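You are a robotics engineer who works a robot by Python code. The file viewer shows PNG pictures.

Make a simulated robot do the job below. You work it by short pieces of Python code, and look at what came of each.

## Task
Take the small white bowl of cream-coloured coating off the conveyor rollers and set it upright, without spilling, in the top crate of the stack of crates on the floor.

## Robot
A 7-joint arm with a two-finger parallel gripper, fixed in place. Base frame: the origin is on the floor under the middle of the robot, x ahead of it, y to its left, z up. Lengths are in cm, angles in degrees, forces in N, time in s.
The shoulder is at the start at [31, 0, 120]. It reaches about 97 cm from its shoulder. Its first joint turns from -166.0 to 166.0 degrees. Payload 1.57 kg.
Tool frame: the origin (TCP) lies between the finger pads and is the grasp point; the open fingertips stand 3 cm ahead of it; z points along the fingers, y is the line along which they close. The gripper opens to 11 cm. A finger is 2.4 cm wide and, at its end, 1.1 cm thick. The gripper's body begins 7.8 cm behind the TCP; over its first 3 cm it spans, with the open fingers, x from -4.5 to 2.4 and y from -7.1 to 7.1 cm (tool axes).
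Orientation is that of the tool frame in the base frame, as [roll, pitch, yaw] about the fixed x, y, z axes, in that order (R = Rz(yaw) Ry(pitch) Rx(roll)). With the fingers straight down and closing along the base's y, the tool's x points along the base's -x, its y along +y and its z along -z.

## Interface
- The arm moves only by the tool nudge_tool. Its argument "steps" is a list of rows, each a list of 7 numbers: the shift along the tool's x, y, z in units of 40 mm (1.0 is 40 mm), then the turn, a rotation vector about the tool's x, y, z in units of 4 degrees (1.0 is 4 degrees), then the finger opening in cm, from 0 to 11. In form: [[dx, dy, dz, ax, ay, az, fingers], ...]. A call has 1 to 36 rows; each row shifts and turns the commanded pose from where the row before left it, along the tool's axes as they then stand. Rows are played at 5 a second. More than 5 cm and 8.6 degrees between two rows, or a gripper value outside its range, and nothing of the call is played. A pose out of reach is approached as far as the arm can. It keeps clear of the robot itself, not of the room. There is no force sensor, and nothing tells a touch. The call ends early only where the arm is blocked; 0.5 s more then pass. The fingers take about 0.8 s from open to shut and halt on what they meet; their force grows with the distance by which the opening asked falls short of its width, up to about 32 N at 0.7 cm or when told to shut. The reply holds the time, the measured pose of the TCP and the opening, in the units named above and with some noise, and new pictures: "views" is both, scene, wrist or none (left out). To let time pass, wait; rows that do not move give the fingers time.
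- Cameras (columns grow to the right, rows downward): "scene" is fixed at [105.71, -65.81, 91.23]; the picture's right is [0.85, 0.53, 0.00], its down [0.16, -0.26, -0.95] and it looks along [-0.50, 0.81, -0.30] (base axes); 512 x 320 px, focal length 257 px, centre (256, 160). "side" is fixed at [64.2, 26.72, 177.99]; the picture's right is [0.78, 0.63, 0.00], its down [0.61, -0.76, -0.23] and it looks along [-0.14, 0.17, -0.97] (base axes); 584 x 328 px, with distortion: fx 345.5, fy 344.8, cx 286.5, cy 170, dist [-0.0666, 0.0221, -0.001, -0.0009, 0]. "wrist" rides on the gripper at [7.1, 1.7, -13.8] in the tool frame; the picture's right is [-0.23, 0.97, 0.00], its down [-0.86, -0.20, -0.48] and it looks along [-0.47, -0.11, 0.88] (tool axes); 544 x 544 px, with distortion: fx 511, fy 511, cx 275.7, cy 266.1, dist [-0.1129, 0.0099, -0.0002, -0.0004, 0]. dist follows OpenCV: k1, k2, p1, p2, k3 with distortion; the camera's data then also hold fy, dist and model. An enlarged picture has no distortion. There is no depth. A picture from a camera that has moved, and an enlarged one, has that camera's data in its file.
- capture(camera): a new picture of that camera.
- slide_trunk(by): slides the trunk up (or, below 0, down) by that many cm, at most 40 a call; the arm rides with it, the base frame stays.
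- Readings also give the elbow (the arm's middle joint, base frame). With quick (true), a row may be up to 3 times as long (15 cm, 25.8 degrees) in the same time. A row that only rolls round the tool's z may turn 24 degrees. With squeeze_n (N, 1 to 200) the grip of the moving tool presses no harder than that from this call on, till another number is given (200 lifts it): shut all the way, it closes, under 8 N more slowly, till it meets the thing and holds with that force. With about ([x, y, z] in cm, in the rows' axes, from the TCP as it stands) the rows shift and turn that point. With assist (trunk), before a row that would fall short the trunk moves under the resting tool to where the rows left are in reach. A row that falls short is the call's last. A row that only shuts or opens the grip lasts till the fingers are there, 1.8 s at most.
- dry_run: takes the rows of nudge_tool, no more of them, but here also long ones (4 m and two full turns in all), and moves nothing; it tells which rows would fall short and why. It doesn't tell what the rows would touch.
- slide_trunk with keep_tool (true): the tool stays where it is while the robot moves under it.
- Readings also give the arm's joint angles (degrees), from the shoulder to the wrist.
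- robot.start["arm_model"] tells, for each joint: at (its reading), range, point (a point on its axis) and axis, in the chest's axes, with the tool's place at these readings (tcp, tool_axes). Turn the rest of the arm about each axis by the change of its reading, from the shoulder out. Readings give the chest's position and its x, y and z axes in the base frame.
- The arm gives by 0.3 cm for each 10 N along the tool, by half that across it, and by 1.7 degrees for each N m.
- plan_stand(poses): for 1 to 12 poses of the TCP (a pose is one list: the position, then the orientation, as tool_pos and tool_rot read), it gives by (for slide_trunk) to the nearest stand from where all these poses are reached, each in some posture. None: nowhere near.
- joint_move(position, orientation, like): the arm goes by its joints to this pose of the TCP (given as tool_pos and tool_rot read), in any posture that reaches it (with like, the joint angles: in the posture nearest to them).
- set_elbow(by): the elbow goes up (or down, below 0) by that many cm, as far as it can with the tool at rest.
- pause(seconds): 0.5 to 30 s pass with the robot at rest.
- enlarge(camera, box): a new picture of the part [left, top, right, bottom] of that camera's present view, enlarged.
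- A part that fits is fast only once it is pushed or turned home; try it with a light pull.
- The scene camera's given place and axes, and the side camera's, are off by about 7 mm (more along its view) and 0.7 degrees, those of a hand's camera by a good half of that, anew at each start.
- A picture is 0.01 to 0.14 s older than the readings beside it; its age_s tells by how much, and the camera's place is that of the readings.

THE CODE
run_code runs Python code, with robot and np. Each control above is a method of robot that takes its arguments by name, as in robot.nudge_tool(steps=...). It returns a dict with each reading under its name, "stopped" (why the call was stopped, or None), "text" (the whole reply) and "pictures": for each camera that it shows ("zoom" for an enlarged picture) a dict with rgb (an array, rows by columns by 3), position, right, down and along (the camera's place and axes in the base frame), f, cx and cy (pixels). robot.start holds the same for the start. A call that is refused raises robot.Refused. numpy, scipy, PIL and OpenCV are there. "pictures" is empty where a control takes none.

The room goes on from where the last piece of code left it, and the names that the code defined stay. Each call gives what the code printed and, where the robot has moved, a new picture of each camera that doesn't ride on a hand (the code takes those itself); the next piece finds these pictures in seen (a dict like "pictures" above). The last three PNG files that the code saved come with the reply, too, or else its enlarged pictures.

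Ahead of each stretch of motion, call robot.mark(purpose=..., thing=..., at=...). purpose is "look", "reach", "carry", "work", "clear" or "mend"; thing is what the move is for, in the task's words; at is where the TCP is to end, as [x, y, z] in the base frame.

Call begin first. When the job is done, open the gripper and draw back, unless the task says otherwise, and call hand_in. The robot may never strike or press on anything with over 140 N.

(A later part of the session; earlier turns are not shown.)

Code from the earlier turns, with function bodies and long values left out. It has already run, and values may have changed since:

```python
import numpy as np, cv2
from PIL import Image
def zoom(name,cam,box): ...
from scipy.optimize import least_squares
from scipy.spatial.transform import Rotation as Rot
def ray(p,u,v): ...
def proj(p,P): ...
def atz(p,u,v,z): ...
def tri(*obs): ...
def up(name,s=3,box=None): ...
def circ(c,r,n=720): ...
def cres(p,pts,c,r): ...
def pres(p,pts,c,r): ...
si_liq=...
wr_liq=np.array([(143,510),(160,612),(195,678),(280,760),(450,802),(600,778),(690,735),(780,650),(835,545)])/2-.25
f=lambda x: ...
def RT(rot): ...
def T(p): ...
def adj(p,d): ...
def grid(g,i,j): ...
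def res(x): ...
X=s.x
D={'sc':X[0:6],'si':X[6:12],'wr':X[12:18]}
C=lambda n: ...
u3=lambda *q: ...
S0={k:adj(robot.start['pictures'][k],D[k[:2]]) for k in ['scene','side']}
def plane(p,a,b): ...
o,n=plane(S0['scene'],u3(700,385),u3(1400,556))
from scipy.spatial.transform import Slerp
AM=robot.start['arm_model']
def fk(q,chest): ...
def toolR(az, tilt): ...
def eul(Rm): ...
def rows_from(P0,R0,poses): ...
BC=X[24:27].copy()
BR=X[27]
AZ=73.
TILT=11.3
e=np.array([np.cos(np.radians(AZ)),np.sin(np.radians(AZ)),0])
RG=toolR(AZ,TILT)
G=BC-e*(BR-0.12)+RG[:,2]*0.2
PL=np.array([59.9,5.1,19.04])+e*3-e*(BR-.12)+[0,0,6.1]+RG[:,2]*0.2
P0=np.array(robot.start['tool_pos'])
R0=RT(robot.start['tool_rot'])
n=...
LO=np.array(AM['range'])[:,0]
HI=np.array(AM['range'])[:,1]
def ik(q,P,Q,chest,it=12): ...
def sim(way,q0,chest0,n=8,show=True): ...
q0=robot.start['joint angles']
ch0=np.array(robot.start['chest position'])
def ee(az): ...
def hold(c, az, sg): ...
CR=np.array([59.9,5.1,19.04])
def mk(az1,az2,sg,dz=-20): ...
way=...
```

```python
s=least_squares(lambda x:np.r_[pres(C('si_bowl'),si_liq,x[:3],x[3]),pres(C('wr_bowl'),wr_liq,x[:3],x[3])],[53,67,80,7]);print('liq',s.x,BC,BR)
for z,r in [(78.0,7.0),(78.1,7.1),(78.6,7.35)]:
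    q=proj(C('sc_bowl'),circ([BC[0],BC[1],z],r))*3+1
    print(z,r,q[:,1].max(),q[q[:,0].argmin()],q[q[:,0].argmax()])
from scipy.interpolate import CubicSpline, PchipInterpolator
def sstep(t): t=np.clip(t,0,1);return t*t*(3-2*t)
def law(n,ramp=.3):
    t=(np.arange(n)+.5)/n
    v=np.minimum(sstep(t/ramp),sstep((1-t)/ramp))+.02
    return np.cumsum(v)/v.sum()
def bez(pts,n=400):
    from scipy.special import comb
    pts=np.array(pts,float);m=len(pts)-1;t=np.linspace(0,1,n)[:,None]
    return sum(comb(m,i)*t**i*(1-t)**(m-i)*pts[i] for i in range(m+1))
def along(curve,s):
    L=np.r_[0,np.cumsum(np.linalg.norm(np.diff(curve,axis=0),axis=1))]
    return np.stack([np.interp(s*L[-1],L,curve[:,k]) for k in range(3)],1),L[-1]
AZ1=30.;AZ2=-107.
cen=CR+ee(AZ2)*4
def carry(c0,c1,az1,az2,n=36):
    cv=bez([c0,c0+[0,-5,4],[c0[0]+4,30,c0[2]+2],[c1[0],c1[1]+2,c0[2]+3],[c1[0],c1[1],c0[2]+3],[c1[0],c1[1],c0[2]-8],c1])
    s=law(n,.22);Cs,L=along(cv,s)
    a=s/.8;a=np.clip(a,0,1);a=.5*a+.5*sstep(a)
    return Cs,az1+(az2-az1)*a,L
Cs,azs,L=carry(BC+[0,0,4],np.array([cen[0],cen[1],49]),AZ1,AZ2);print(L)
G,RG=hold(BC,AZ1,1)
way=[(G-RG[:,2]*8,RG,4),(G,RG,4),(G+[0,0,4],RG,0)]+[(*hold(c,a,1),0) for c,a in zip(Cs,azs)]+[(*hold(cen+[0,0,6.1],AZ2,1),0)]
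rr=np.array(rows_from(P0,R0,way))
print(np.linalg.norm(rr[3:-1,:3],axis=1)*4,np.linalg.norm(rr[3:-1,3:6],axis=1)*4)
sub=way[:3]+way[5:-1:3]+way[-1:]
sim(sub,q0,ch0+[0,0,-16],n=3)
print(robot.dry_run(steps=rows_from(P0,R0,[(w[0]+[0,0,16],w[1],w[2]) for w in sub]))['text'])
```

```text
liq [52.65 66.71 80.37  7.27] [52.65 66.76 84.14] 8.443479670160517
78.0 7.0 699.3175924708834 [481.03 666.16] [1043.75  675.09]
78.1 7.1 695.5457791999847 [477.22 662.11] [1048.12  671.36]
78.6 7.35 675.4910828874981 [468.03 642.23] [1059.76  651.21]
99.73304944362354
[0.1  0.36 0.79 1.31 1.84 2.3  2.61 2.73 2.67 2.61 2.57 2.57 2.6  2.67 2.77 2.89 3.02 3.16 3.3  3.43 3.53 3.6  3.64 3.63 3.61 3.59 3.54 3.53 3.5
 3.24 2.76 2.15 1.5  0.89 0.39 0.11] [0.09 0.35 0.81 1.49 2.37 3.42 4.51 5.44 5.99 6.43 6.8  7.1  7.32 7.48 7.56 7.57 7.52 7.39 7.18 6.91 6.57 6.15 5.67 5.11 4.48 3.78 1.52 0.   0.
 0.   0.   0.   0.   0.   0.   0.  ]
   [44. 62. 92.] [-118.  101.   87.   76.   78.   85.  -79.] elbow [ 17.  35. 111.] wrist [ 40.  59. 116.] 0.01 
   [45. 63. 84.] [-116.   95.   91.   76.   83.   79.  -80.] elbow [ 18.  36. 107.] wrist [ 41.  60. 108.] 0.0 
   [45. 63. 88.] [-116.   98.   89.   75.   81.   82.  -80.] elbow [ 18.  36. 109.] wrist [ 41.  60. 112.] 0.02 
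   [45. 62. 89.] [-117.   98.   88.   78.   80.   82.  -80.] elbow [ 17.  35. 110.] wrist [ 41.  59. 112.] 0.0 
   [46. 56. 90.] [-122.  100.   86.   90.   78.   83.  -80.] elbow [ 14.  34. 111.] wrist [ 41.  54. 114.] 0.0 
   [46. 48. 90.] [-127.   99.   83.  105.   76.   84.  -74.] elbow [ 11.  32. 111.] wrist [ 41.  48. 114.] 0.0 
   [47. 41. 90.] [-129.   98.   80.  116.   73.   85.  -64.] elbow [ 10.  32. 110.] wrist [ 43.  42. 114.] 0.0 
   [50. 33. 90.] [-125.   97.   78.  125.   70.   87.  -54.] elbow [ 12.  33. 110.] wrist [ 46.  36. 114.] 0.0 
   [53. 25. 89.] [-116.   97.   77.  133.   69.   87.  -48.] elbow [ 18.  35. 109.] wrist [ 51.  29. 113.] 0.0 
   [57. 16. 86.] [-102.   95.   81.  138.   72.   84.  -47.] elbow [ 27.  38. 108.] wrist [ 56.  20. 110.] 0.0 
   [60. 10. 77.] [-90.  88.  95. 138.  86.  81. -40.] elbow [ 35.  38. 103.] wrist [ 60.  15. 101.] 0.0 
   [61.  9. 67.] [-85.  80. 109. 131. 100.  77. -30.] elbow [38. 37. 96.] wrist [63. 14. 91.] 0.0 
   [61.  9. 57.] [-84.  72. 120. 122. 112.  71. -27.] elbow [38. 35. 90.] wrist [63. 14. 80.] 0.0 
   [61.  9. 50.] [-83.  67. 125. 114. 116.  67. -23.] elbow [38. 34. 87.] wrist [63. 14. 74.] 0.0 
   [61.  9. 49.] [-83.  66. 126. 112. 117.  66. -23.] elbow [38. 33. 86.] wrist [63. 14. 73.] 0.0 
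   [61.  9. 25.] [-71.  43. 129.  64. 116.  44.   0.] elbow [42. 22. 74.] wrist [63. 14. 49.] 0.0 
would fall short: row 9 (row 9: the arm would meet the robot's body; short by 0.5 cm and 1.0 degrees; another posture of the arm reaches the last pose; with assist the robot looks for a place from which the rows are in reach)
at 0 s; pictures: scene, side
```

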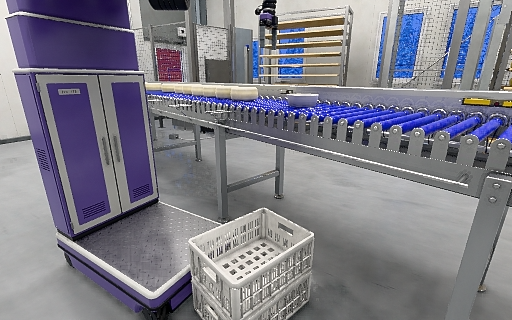

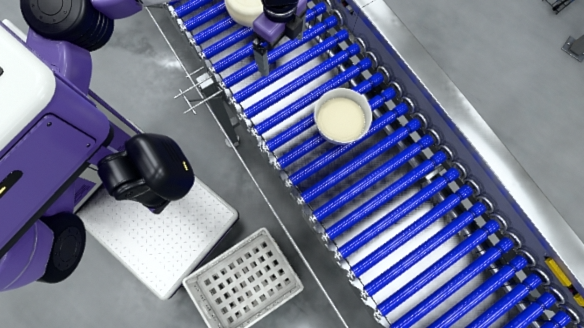

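```python
def carry(c0,c1,az1,az2,n=36):
    cv=bez([c0,c0+[0,-5,3],[c0[0]+8,32,c0[2]+2],[c1[0]+4,c1[1]+2,c0[2]+2],[c1[0],c1[1],c0[2]+2],[c1[0],c1[1],c0[2]-8],c1])
    s=law(n,.22);Cs,L=along(cv,s)
    a=s/.8;a=np.clip(a,0,1);a=.5*a+.5*sstep(a)
    return Cs,az1+(az2-az1)*a,L
Cs,azs,L=carry(BC+[0,0,4],np.array([cen[0],cen[1],49]),AZ1,AZ2);print(L)
way=[(G-RG[:,2]*8,RG,4),(G,RG,4),(G+[0,0,4],RG,0)]+[(*hold(c,a,1),0) for c,a in zip(Cs,azs)]
sub=way[:3]+way[5::3]
sim(sub+[(*hold([cen[0],cen[1],33],AZ2,1),0,-16),(*hold(cen+[0,0,6.1],AZ2,1),0)],q0,ch0,n=3)
print(robot.dry_run(steps=rows_from(P0,R0,sub))['text'])
print(robot.dry_run(steps=rows_from(P0,R0,[(w[0]+[0,0,6],w[1],w[2]) for w in sub]+[(*hold(cen+[0,0,6.1+16],AZ2,1),0)]))['text'])
# clearance of bowl and hand to conveyor edge and rail
nc=ee(73)
def clear(P,Q,c):
    pts=np.vstack([circ(c,8.5,24),circ(c-[0,0,6.1],7.4,24),[P+Q@np.array([x,y,z]) for x in(-6,3) for y in(-7.1,7.1) for z in(-7.8,-13)],[P+Q@np.array([9.5,1.7,-13])],[P+Q@np.array([6.5*np.cos(t),6.5*np.sin(t),z]) for t in np.arange(0,6.28,.5) for z in(-18,-24,-30)]])
    h=(pts[:,:2]-[55.2,32.86])@nc[:2] # 0 at rail, 8 at roller ends
    dr=np.hypot(h,pts[:,2]-67).min()
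    dc=np.hypot(np.maximum(6-h,0),np.maximum(pts[:,2]-78.3,0)).min()
    return dr,dc
print(np.array([clear(*hold(c,a,1),c) for c,a in zip(Cs,azs)]).T)
print(BC,G,eul(RG))
```

```text
99.18171098679007
   [44. 62. 92.] [-118.   89.   96.   79.   87.   73.  -81.] elbow [ 16.  35. 119.] wrist [ 40.  59. 116.] 0.02 
   [45. 63. 84.] [-115.   83.  100.   73.   91.   67.  -79.] elbow [ 19.  36. 115.] wrist [ 41.  60. 108.] 0.0 
   [45. 63. 88.] [-115.   86.   98.   75.   89.   70.  -80.] elbow [ 18.  36. 117.] wrist [ 41.  60. 112.] 0.01 
   [45. 61. 88.] [-117.   87.   98.   78.   89.   70.  -80.] elbow [ 17.  36. 117.] wrist [ 41.  59. 112.] 0.0 
   [46. 56. 89.] [-121.   88.   98.   91.   90.   70.  -81.] elbow [ 15.  35. 118.] wrist [ 42.  55. 113.] 0.0 
   [47. 48. 90.] [-125.   89.   99.  105.   91.   71.  -76.] elbow [ 12.  33. 119.] wrist [ 43.  48. 114.] 0.0 
   [49. 41. 90.] [-125.   89.  100.  116.   90.   71.  -65.] elbow [ 12.  33. 119.] wrist [ 45.  42. 114.] 0.0 
   [52. 33. 90.] [-121.   89.  100.  124.   90.   73.  -55.] elbow [ 15.  35. 119.] wrist [ 48.  36. 113.] 0.0 
   [55. 25. 89.] [-112.   88.  102.  130.   92.   74.  -48.] elbow [ 20.  37. 118.] wrist [ 53.  29. 113.] 0.0 
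   [58. 16. 86.] [-99.  85. 107. 134.  97.  74. -45.] elbow [ 29.  38. 115.] wrist [ 58.  21. 110.] 0.0 
   [60. 11. 77.] [-88.  77. 117. 128. 108.  71. -36.] elbow [ 36.  37. 110.] wrist [ 61.  15. 101.] 0.0 
   [61.  9. 67.] [-82.  69. 125. 115. 115.  65. -25.] elbow [ 39.  34. 104.] wrist [63. 14. 91.] 0.0 
   [61.  9. 57.] [-80.  60. 131.  99. 120.  57. -19.] elbow [39. 31. 99.] wrist [63. 14. 80.] 0.0 
   [61.  9. 50.] [-77.  54. 132.  87. 120.  52. -13.] elbow [40. 28. 96.] wrist [63. 14. 74.] 0.0 
   [61.  9. 49.] [-76.  53. 132.  84. 119.  50. -12.] elbow [40. 27. 95.] wrist [63. 14. 73.] 0.01 
   [61.  9. 33.] [-76.  53. 132.  84. 119.  50. -12.] elbow [40. 27. 79.] wrist [63. 14. 57.] 0.01 
   [61.  9. 25.] [-70.  44. 130.  64. 115.  43.  -1.] elbow [42. 22. 75.] wrist [63. 14. 49.] 0.01 
every row is in reach
every row is in reach
[[28.51 28.32 27.84 26.95 25.64 23.99 22.16 20.38 18.88 17.77 17.13 16.99 16.95 16.87 16.74 16.55 16.44 16.82 17.64 18.74 19.88 20.71 21.02 19.82
  17.45 15.35 13.66 12.59 12.09 11.41 11.52 11.18 11.14 10.96 10.81 10.76]
 [ 3.8   3.97  4.25  4.57  4.88  5.15  5.36  5.51  5.61  5.67  5.7   5.69  5.65  5.57  5.75  7.3   9.69 12.45 15.36 18.09 18.39 18.44 18.12 17.74
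  17.67 17.33 17.24 17.13 16.37 15.96 15.23 14.86 14.78 14.78 14.78 14.78]]
[52.65 66.76 84.14] [45.48 62.62 83.95] [168.7   0.  120. ]
at 0 s; pictures: scene, side
```

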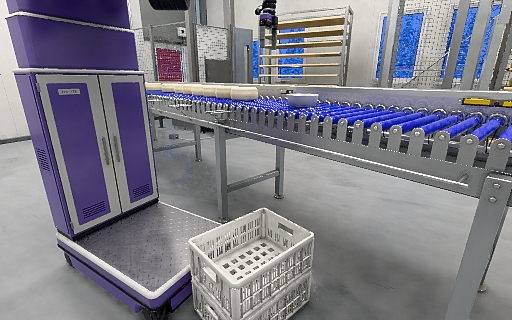

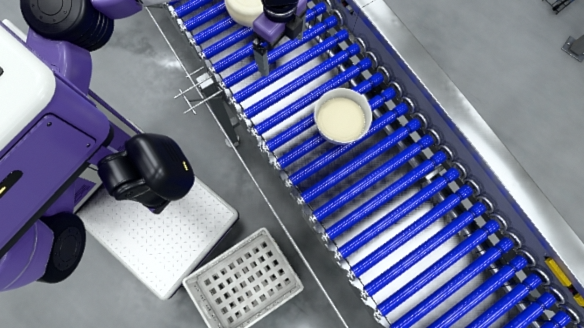

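```python
def state(r): return np.array(r['tool_pos'],float),RT(r['tool_rot'])
pre=G-RG[:,2]*6
n=12;s=law(n,.3)
Ps,L=along(bez([P0,P0+(pre-P0)*.4,pre-RG[:,2]*7,pre]),s)
sl=Slerp([0,1],Rot.from_matrix([R0,RG]))
poses=[(Ps[i],sl(min(s[i],1)).as_matrix(),11+(3.5-11)*min(1,s[i]*1.2)) for i in range(n)]
rows=rows_from(P0,R0,poses);rr=np.array(rows)
print(np.linalg.norm(rr[:,:3],axis=1).max()*4,np.linalg.norm(rr[:,3:6],axis=1).max()*4)
robot.mark(purpose='reach',thing='small white bowl of cream-coloured coating',at=[float(v) for v in G])
r=robot.nudge_tool(steps=rows,views='wrist');print(r['text'],pre,eul(RG))
W1=r['pictures']['wrist'];r1=r
Image.fromarray(W1['rgb']).resize((1088,1088),Image.BICUBIC).save('w1.png')
zoom('sc_pre','scene',[255,55,335,115]);up('sc_pre',3)
```

```text
2.6203041983321644 7.179184502024965
t: 3.5
tool_pos: [44.4, 61.84, 90.03]
tool_rot: [168.5, 0.2, 120.3]
width: 3.5
joint angles: [-117.9, 89.1, 98.2, 79.2, 87.5, 70.4, -81.3]
elbow: [16.33, 35.59, 118.89]
joints allow a turn about the tool's z of: [250.0, -90.0]
trunk travel left (down, up): [-37.5, 23.5]
chest position: [31.03, 0.06, 119.95]
chest axes: [[1.0, 0.0, -0.0002], [0.0, 1.0, -0.0014], [0.0002, 0.0014, 1.0]] [44.46 62.03 89.83] [168.7   0.  120. ]
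sc_pre (320, 512, 3) {'position': array([105.71, -65.81,  91.23]), 'right': array([0.85, 0.53, 0.  ]), 'down': array([ 0.16, -0.26, -0.95]), 'along': array([-0.5 ,  0.81, -0.3 ]), 'f': 1371.5, 'cx': 48.0, 'cy': 560.0, 'age_s': 0.051}
at 4 s; pictures: scene, side, w1.png, sc_pre.png, sc_pre_up.png
```

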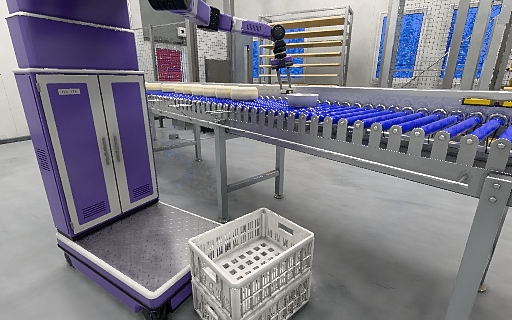

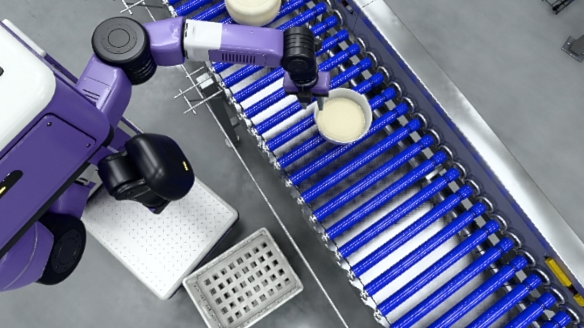

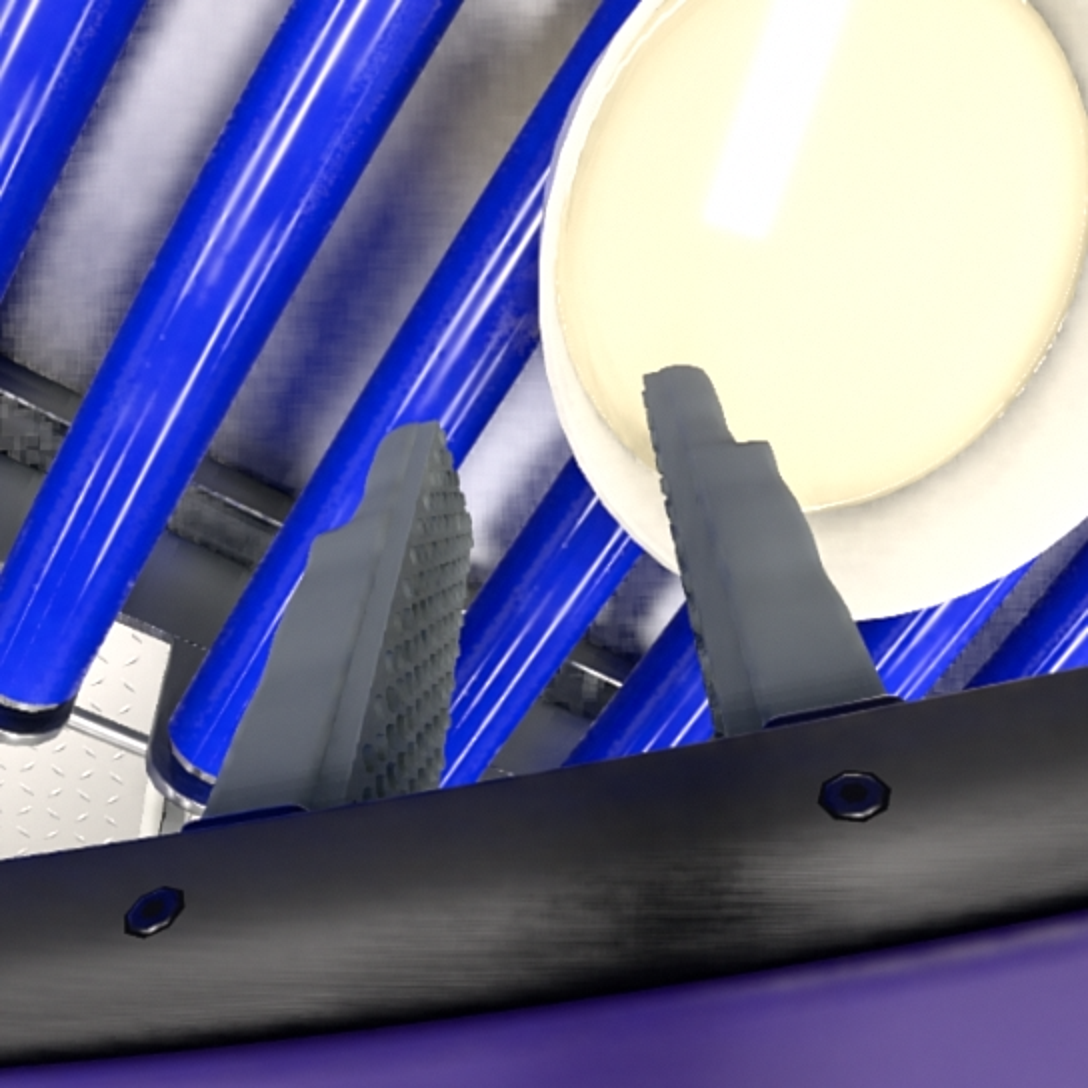

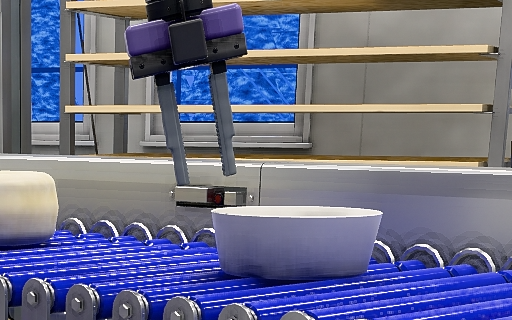

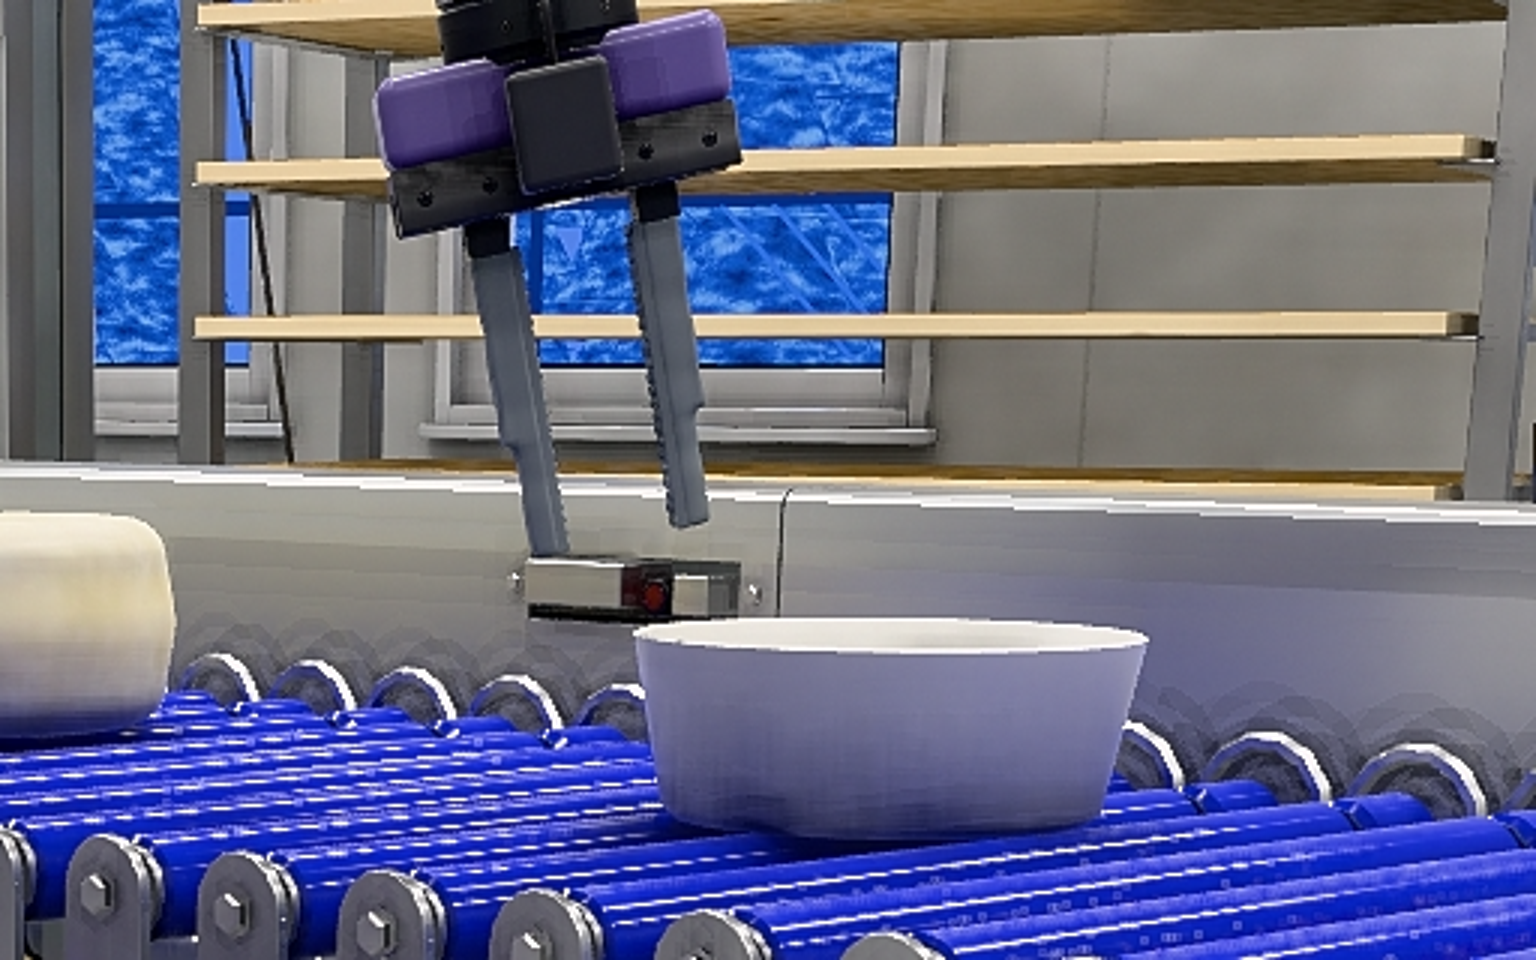

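```python
# wrist mount correction in tool axes
dW_t=np.r_[R0.T@D['wr'][:3],R0.T@D['wr'][3:]]
def wc(p,r):
    Q=RT(r['tool_rot']);return adj(p,np.r_[Q@dW_t[:3],Q@dW_t[3:]])
c=wc(W1,r1)
pts=np.array([(640,3),(590,75),(552,170),(538,280),(548,380),(575,460),(620,527),(675,572),(870,620),(950,602),(1030,564),(1085,523)])/2-.25
s=least_squares(lambda x:pres(c,pts,x[:3],BR),BC);print(s.x,s.fun)
s=least_squares(lambda x:pres(c,pts,np.r_[x,BC[2]],BR),BC[:2]);print(s.x,s.fun)
P1,R1=state(r1)
print(proj(C('sc_pre'),[P1+R1@np.array([0,y,3]) for y in(-1.75,1.75)])*3+1)
q=proj(C('sc_pre'),circ(BC,BR))*3+1;print(q[q[:,0].argmin()],q[q[:,0].argmax()])
print(proj(c,[P1+R1@np.array([1.1,y,3]) for y in(-1.75,1.75)])*2+.5)
print(R1.T@(G-P1))
```

```text
[52.47 67.09 84.05] [-0.05  0.02  0.04 -0.   -0.01  0.02  0.02 -0.04 -0.02 -0.01  0.02  0.02]
[52.43 67.14] [-0.09 -0.01  0.03 -0.01 -0.    0.03  0.03 -0.03 -0.02 -0.02 -0.01 -0.02]
[[571.45 553.84]
 [676.16 531.92]]
[636.53 633.12] [1153.    637.71]
[[446.79 435.73]
 [642.3  393.38]]
[0.15 0.08 6.22]
at 4 s; pictures: none, as the robot has not moved
```

```python
n=7;s=law(n,.35);ds=np.diff(np.r_[0,s])
d=np.array([0.3,0.17,6.33])
rows=[[*map(float,d*k/4),0,0,0,float(3.5-1.0*s[i])] for i,k in enumerate(ds)]+[[0,0,0,0,0,0,2.5],[0,0,0,0,0,0,0]]
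r=robot.nudge_tool(steps=rows,views='wrist');print(r['text'])
W2=r['pictures']['wrist'];r2=r
Image.fromarray(W2['rgb']).resize((1088,1088),Image.BICUBIC).save('w2.png')
zoom('sc_g','scene',[255,65,335,115]);up('sc_g',3)
```

```text
t: 5.9
tool_pos: [45.46, 62.98, 83.95]
tool_rot: [168.7, 0.2, 120.1]
width: 0.42
joint angles: [-114.2, 84.1, 101.2, 72.7, 90.2, 66.6, -78.8]
elbow: [18.63, 36.12, 115.37]
joints allow a turn about the tool's z of: [250.0, -90.0]
trunk travel left (down, up): [-37.5, 23.5]
chest position: [31.04, 0.07, 119.95]
chest axes: [[1.0, 0.0, -0.0002], [0.0, 1.0, -0.0015], [0.0002, 0.0015, 1.0]]
sc_g (320, 512, 3) {'position': array([105.71, -65.81,  91.23]), 'right': array([0.85, 0.53, 0.  ]), 'down': array([ 0.16, -0.26, -0.95]), 'along': array([-0.5 ,  0.81, -0.3 ]), 'f': 1645.8, 'cx': 6.4, 'cy': 608.0, 'age_s': 0.048}
at 6 s; pictures: scene, side, w2.png, sc_g.png, sc_g_up.png
```

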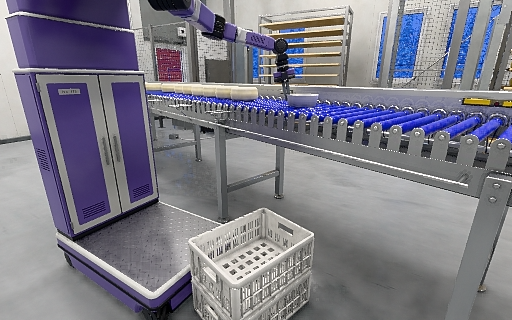

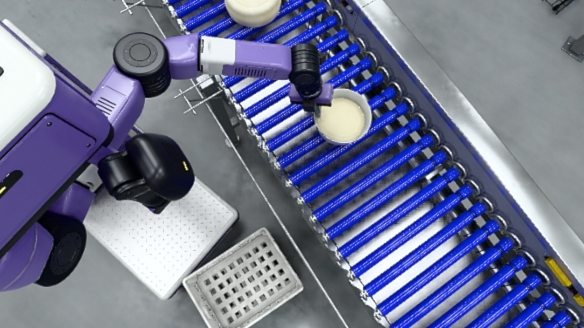

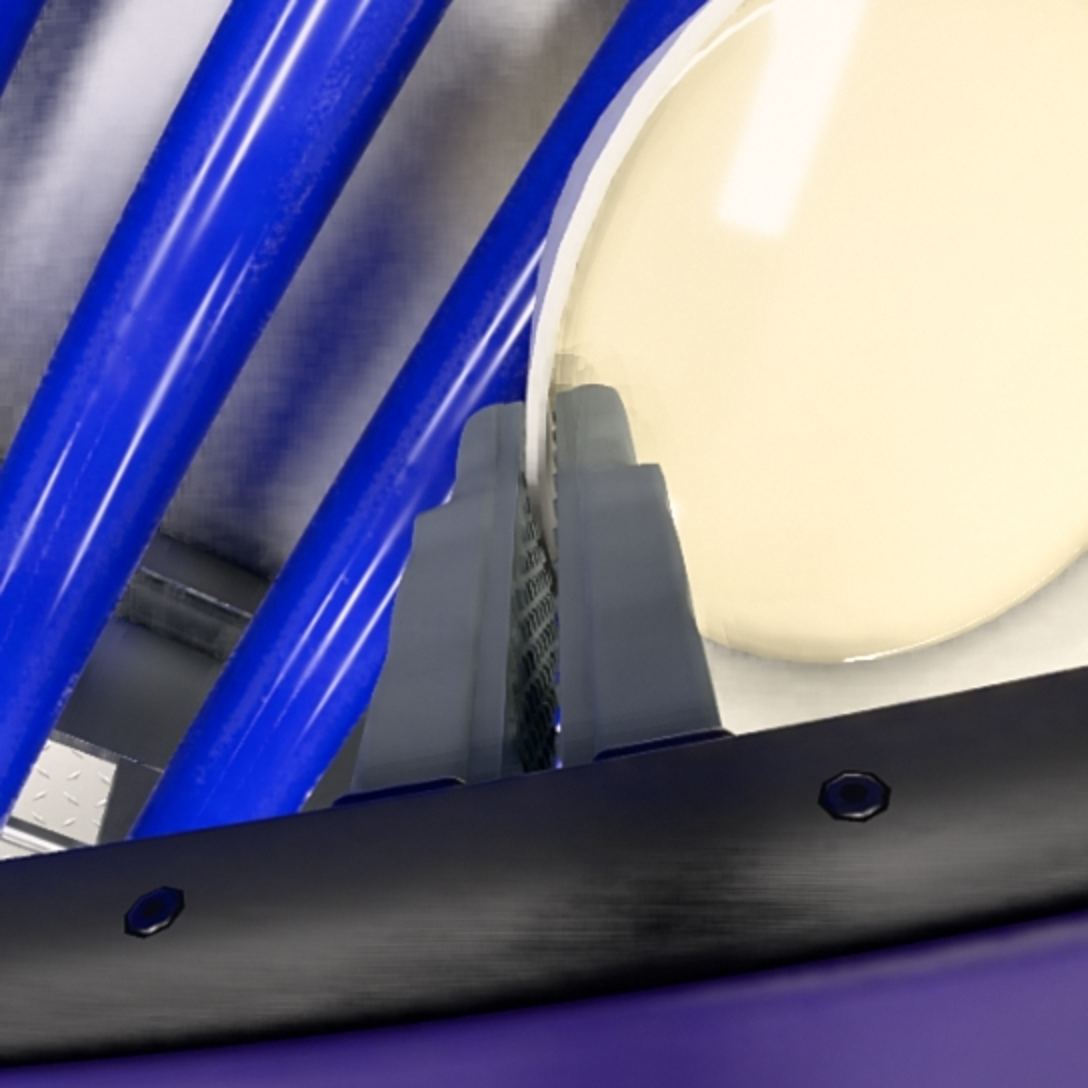

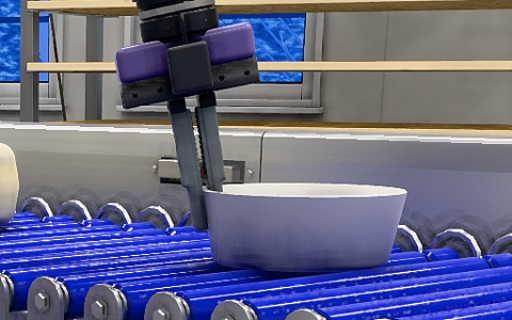

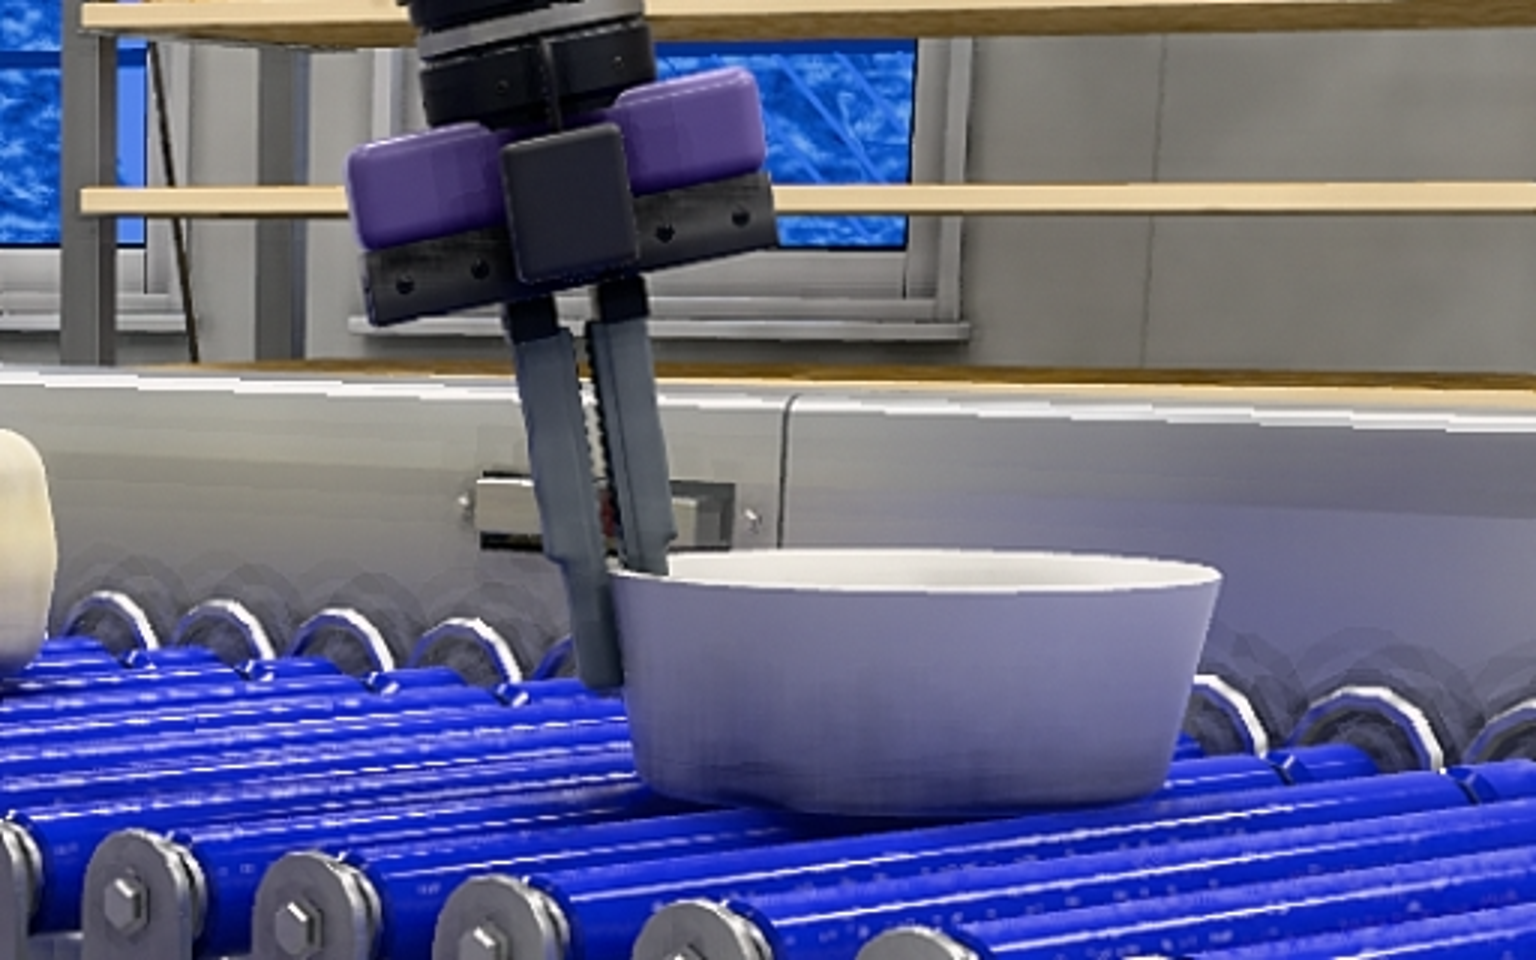

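```python
P2,R2=state(r2)
BC2=np.array([52.55,66.93,84.12])
cT=R2.T@(BC2-P2);print('rim centre in tool',cT)
PLACE,RP=hold(cen+[0,0,6.1],AZ2,1)
robot.mark(purpose='carry',thing='small white bowl of cream-coloured coating',at=[float(v) for v in PLACE])
s=law(6,.45)
r=robot.nudge_tool(steps=rows_from(P2,R2,[(P2+[0,0,4*k],R2,0) for k in s]),views='wrist');print(r['text'])
W3=r['pictures']['wrist'];r3=r
Image.fromarray(W3['rgb']).resize((1088,1088),Image.BICUBIC).save('w3.png')
zoom('sc_l','scene',[255,65,335,115]);up('sc_l',3)
```

```text
rim centre in tool [-0.14  7.99  1.42]
t: 7.3
tool_pos: [45.66, 62.95, 87.85]
tool_rot: [168.8, -0.2, 120.0]
width: 0.41
joint angles: [-114.9, 87.4, 99.5, 74.9, 88.2, 69.2, -79.6]
elbow: [18.54, 36.21, 117.42]
joints allow a turn about the tool's z of: [250.0, -90.0]
trunk travel left (down, up): [-37.5, 23.5]
chest position: [31.04, 0.08, 119.94]
chest axes: [[1.0, 0.0, -0.0003], [0.0, 1.0, -0.0016], [0.0003, 0.0016, 1.0]]
sc_l (320, 512, 3) {'position': array([105.71, -65.81,  91.23]), 'right': array([0.85, 0.53, 0.  ]), 'down': array([ 0.16, -0.26, -0.95]), 'along': array([-0.5 ,  0.81, -0.3 ]), 'f': 1645.8, 'cx': 6.4, 'cy': 608.0, 'age_s': 0.05}
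at 7 s; pictures: scene, side, w3.png, sc_l.png, sc_l_up.png
```

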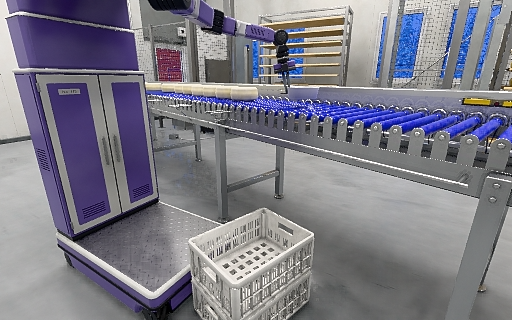

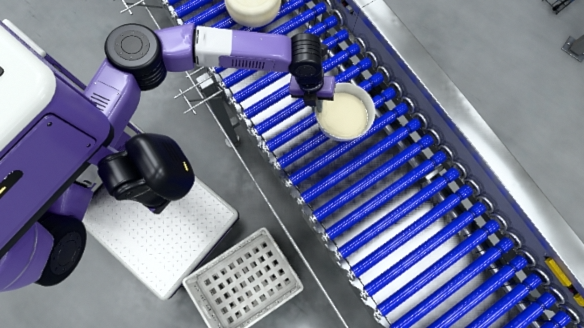

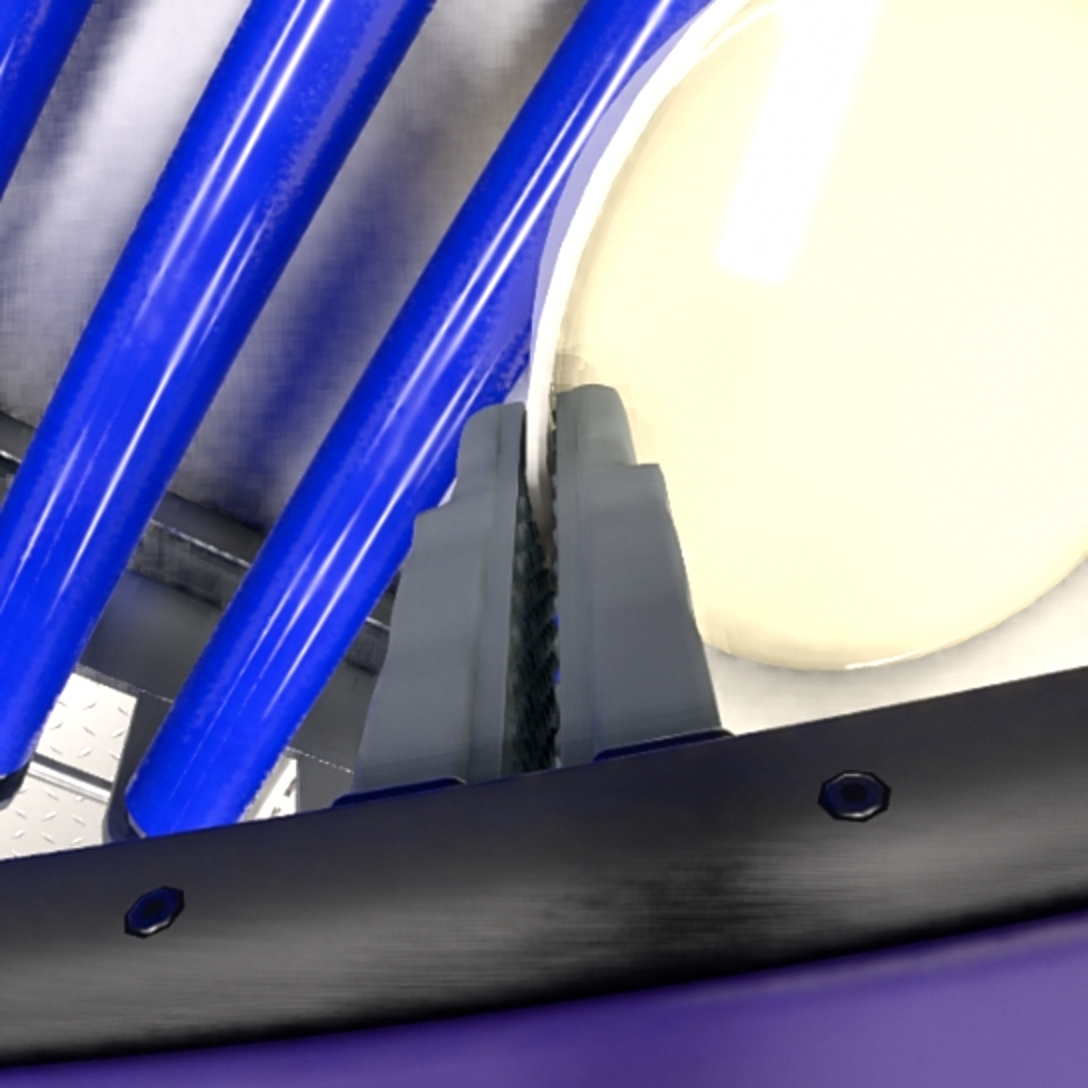

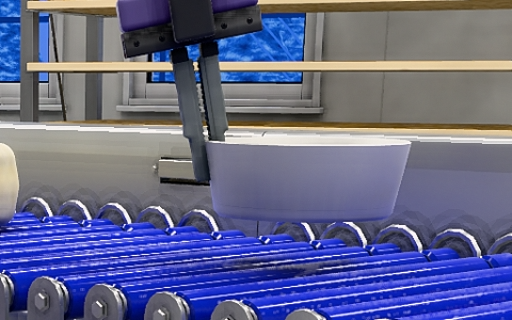

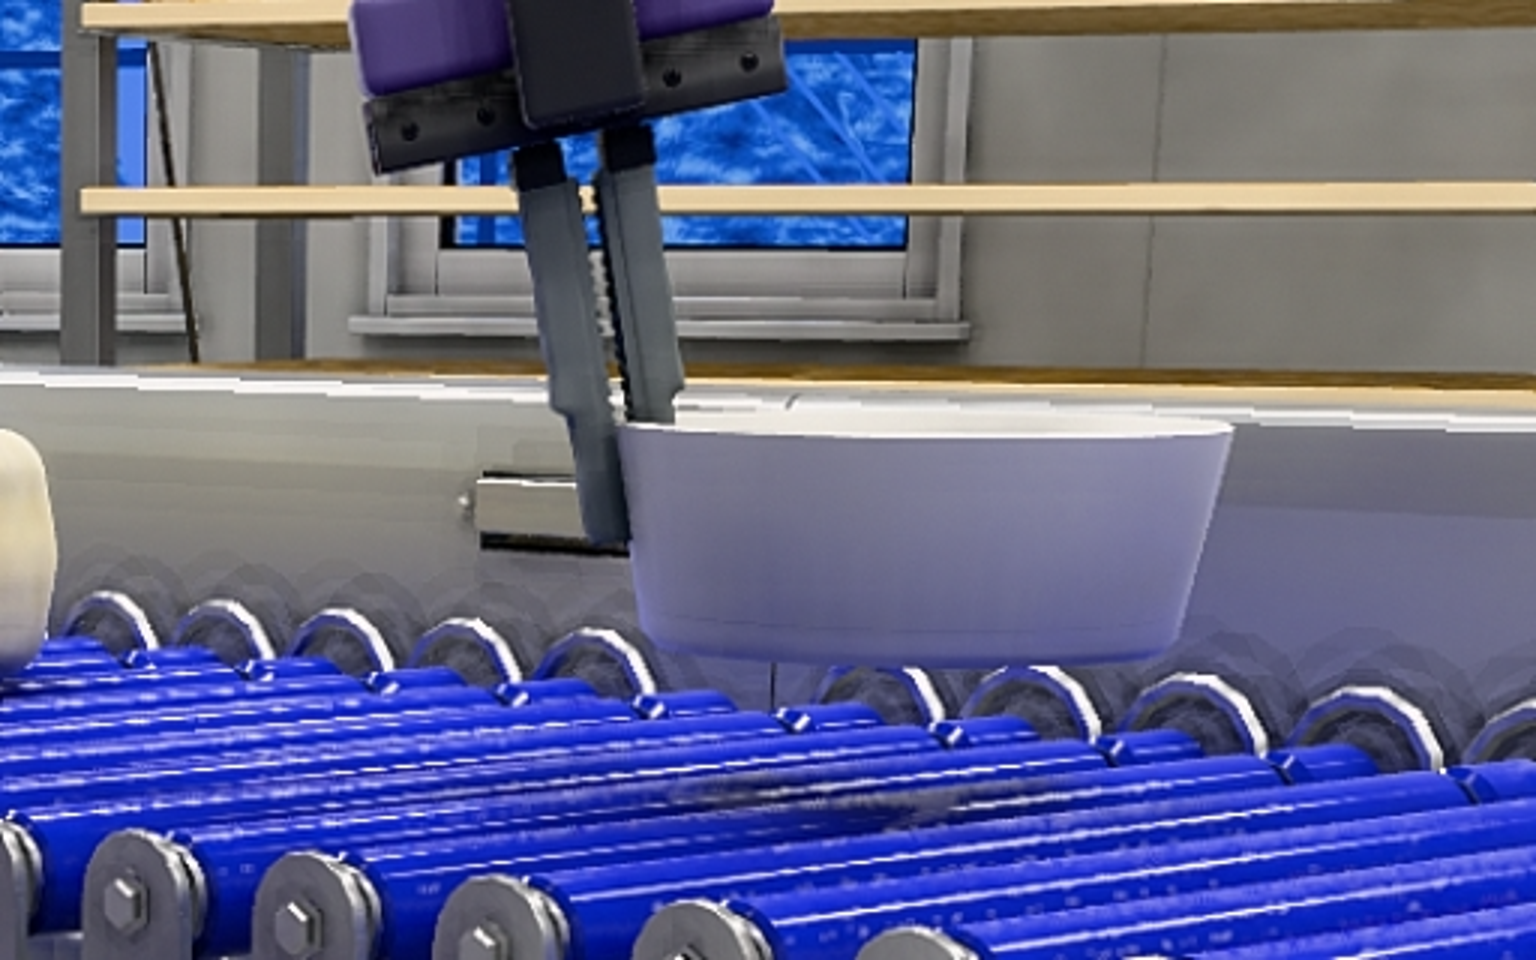

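```python
P3,R3=state(r3)
c0=BC2+(P3-P2)
for zb,rb in [(6.0,6.8),(6.1,6.8),(6.2,6.8)]:
    print(zb,(proj(C('sc_l'),circ(c0-[0,0,zb],rb))*3+1)[:,1].max())
q=proj(C('sc_l'),circ(c0,BR))*3+1;print(q[q[:,0].argmin()],q[q[:,0].argmax()],q[:,1].max())
Cs,azs,L=carry(c0,np.array([cen[0],cen[1],49]),AZ1,AZ2)
poses=[]
for c_,a in zip(Cs,azs):
    Q=Rot.from_euler('z',a-AZ1,degrees=True).as_matrix()@RG
    poses.append((c_-Q@cT,Q,0))
rows=rows_from(c0-RG@cT,RG,poses);rr=np.array(rows)
print(np.linalg.norm(rr[:,:3],axis=1).max()*4,np.linalg.norm(rr[:,3:6],axis=1).max()*4,poses[-1][0],eul(poses[-1][1]))
dr=robot.dry_run(steps=rows)['text'];print(dr)
if dr.startswith('every'):
    r=robot.nudge_tool(steps=rows,views='wrist');print(r['text'])
    W4=r['pictures']['wrist'];r4=r
    Image.fromarray(W4['rgb']).resize((1088,1088),Image.BICUBIC).save('w4.png')
    zoom('sc_c','scene',[160,120,360,300]);up('sc_c',3)
```

```text
6.0 666.810478896344
6.1 670.669112772457
6.2 674.5259850815014
[620.29 423.12] [1245.39  425.67] 434.09010112547287
3.556786874073675 7.574509532572577 [61.24  8.99 48.83] [168.7   0.  -17. ]
every row is in reach
t: 15.0
tool_pos: [61.33, 9.03, 48.73]
tool_rot: [168.9, -0.2, -16.8]
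width: 0.41
joint angles: [-75.5, 53.3, 133.0, 84.8, 119.4, 49.5, -13.7]
elbow: [41.09, 27.7, 95.48]
joints allow a turn about the tool's z of: [200.0, -200.0]
trunk travel left (down, up): [-37.5, 23.5]
chest position: [31.04, 0.26, 120.05]
chest axes: [[1.0, 0.0, -0.0005], [0.0, 1.0, -0.0008], [0.0005, 0.0008, 1.0]]
sc_c (320, 512, 3) {'position': array([105.71, -65.81,  91.23]), 'right': array([0.85, 0.53, 0.  ]), 'down': array([ 0.16, -0.26, -0.95]), 'along': array([-0.5 ,  0.81, -0.3 ]), 'f': 457.2, 'cx': 248.9, 'cy': 71.1, 'age_s': 0.047}
at 15 s; pictures: scene, side, w4.png, sc_c.png, sc_c_up.png
```

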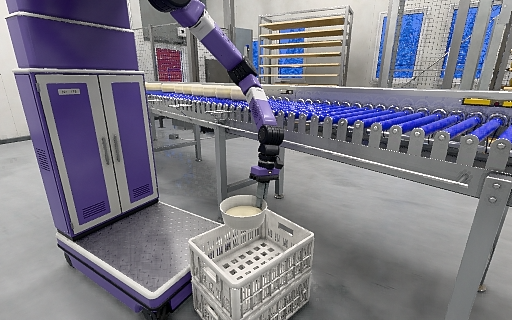

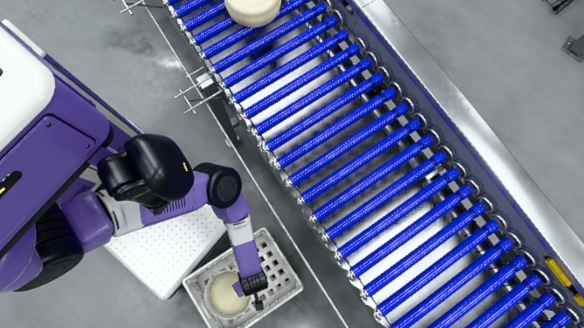

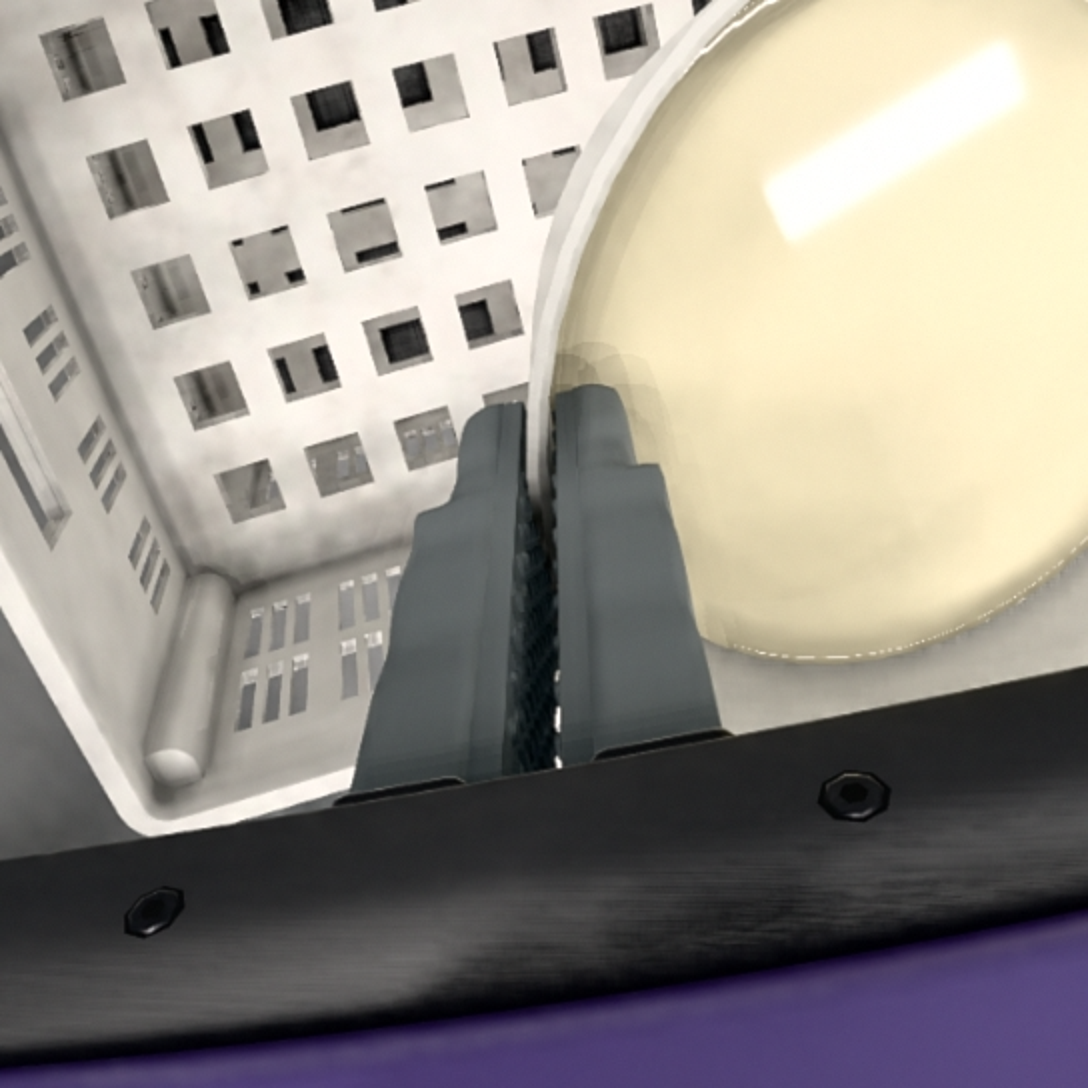

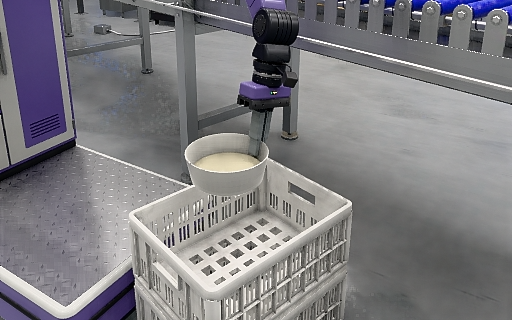

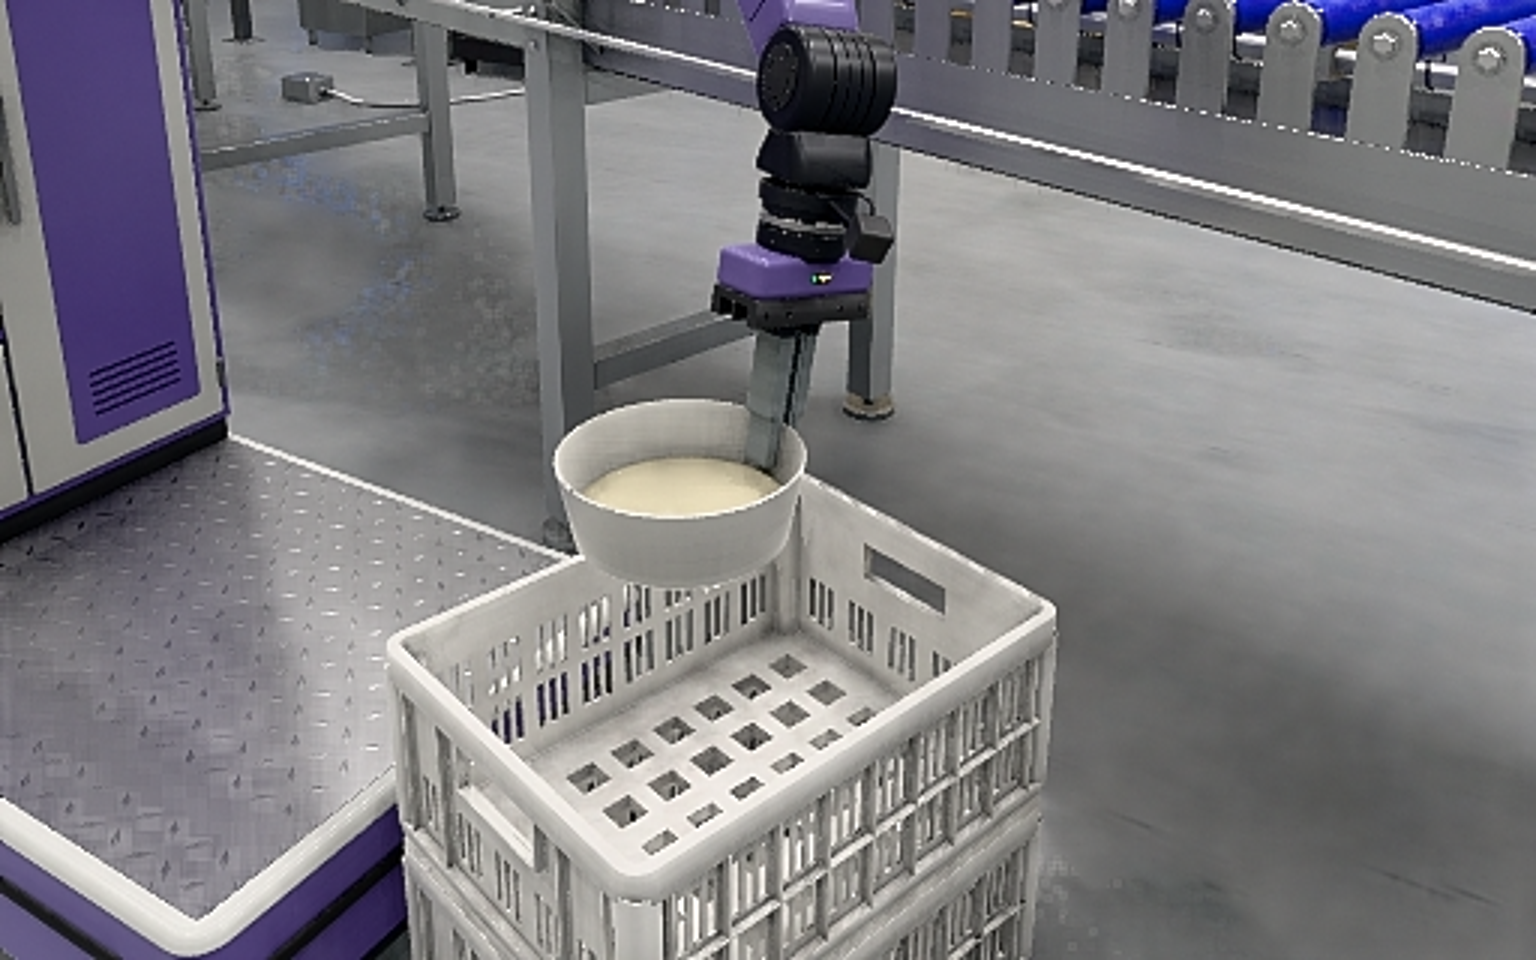

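```python
H4={(0,0):(250,491),(0,1):(338,464),(0,2):(426,438),(1,0):(211,395),(1,1):(304,368),(1,2):(398,341),(1,3):(490,314),(2,0):(170,291),(2,1):(267,262),(2,2):(364,234),(2,3):(461,206),(3,0):(127,179),(3,1):(228,149),(3,2):(330,120),(3,3):(430,92),(3,4):(530,65),(4,0):(82,59)}
c4=wc(W4,r4);g=X[18:24]
def gfit(c,H):
    obs=np.array(list(H.values()))/2-.25
    s=least_squares(lambda x:(proj(c,[grid(np.r_[x,g[4:]],*k) for k in H])-obs).ravel(),g[:4]);return s.x,np.abs(s.fun).max()
print(gfit(c4,H4),g)
P4,R4=state(r4)
print('bowl centre',P4+R4@cT,'want',cen)
el=np.array(r4['elbow']);h=(el[:2]-[55.2,32.86])@nc[:2];print('elbow to rail',h,np.hypot(h,el[2]-15-67))
print(robot.dry_run(steps=rows_from(P4,R4,[(P4-[0,0,9.5],R4,0)]))['text'])
pts=np.array([(555,462),(806,460),(680,399),(680,517),(600,417),(600,503),(770,497)])
print(cres(C('sc_c'),(pts-1)/3,P4+R4@cT,BR))
s=least_squares(lambda x:cres(C('sc_c'),(pts-1)/3,x,BR),P4+R4@cT);print(s.x,s.fun)
```

```text
(array([60.51,  4.93, 18.58, 73.22]), np.float64(0.6506047798048371)) [59.89  5.11 19.04 73.15  4.22  4.75]
bowl centre [58.85  1.3  48.87] want [58.73  1.27 19.04]
elbow to rail -9.059897294407078 16.24167906914814
every row is in reach
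[0.21 0.28 0.71 0.96 0.57 0.94 0.98]
[57.65  2.76 48.78] [0.07 0.02 0.03 0.03 0.11 0.09 0.01]
at 15 s; pictures: scene, side
```

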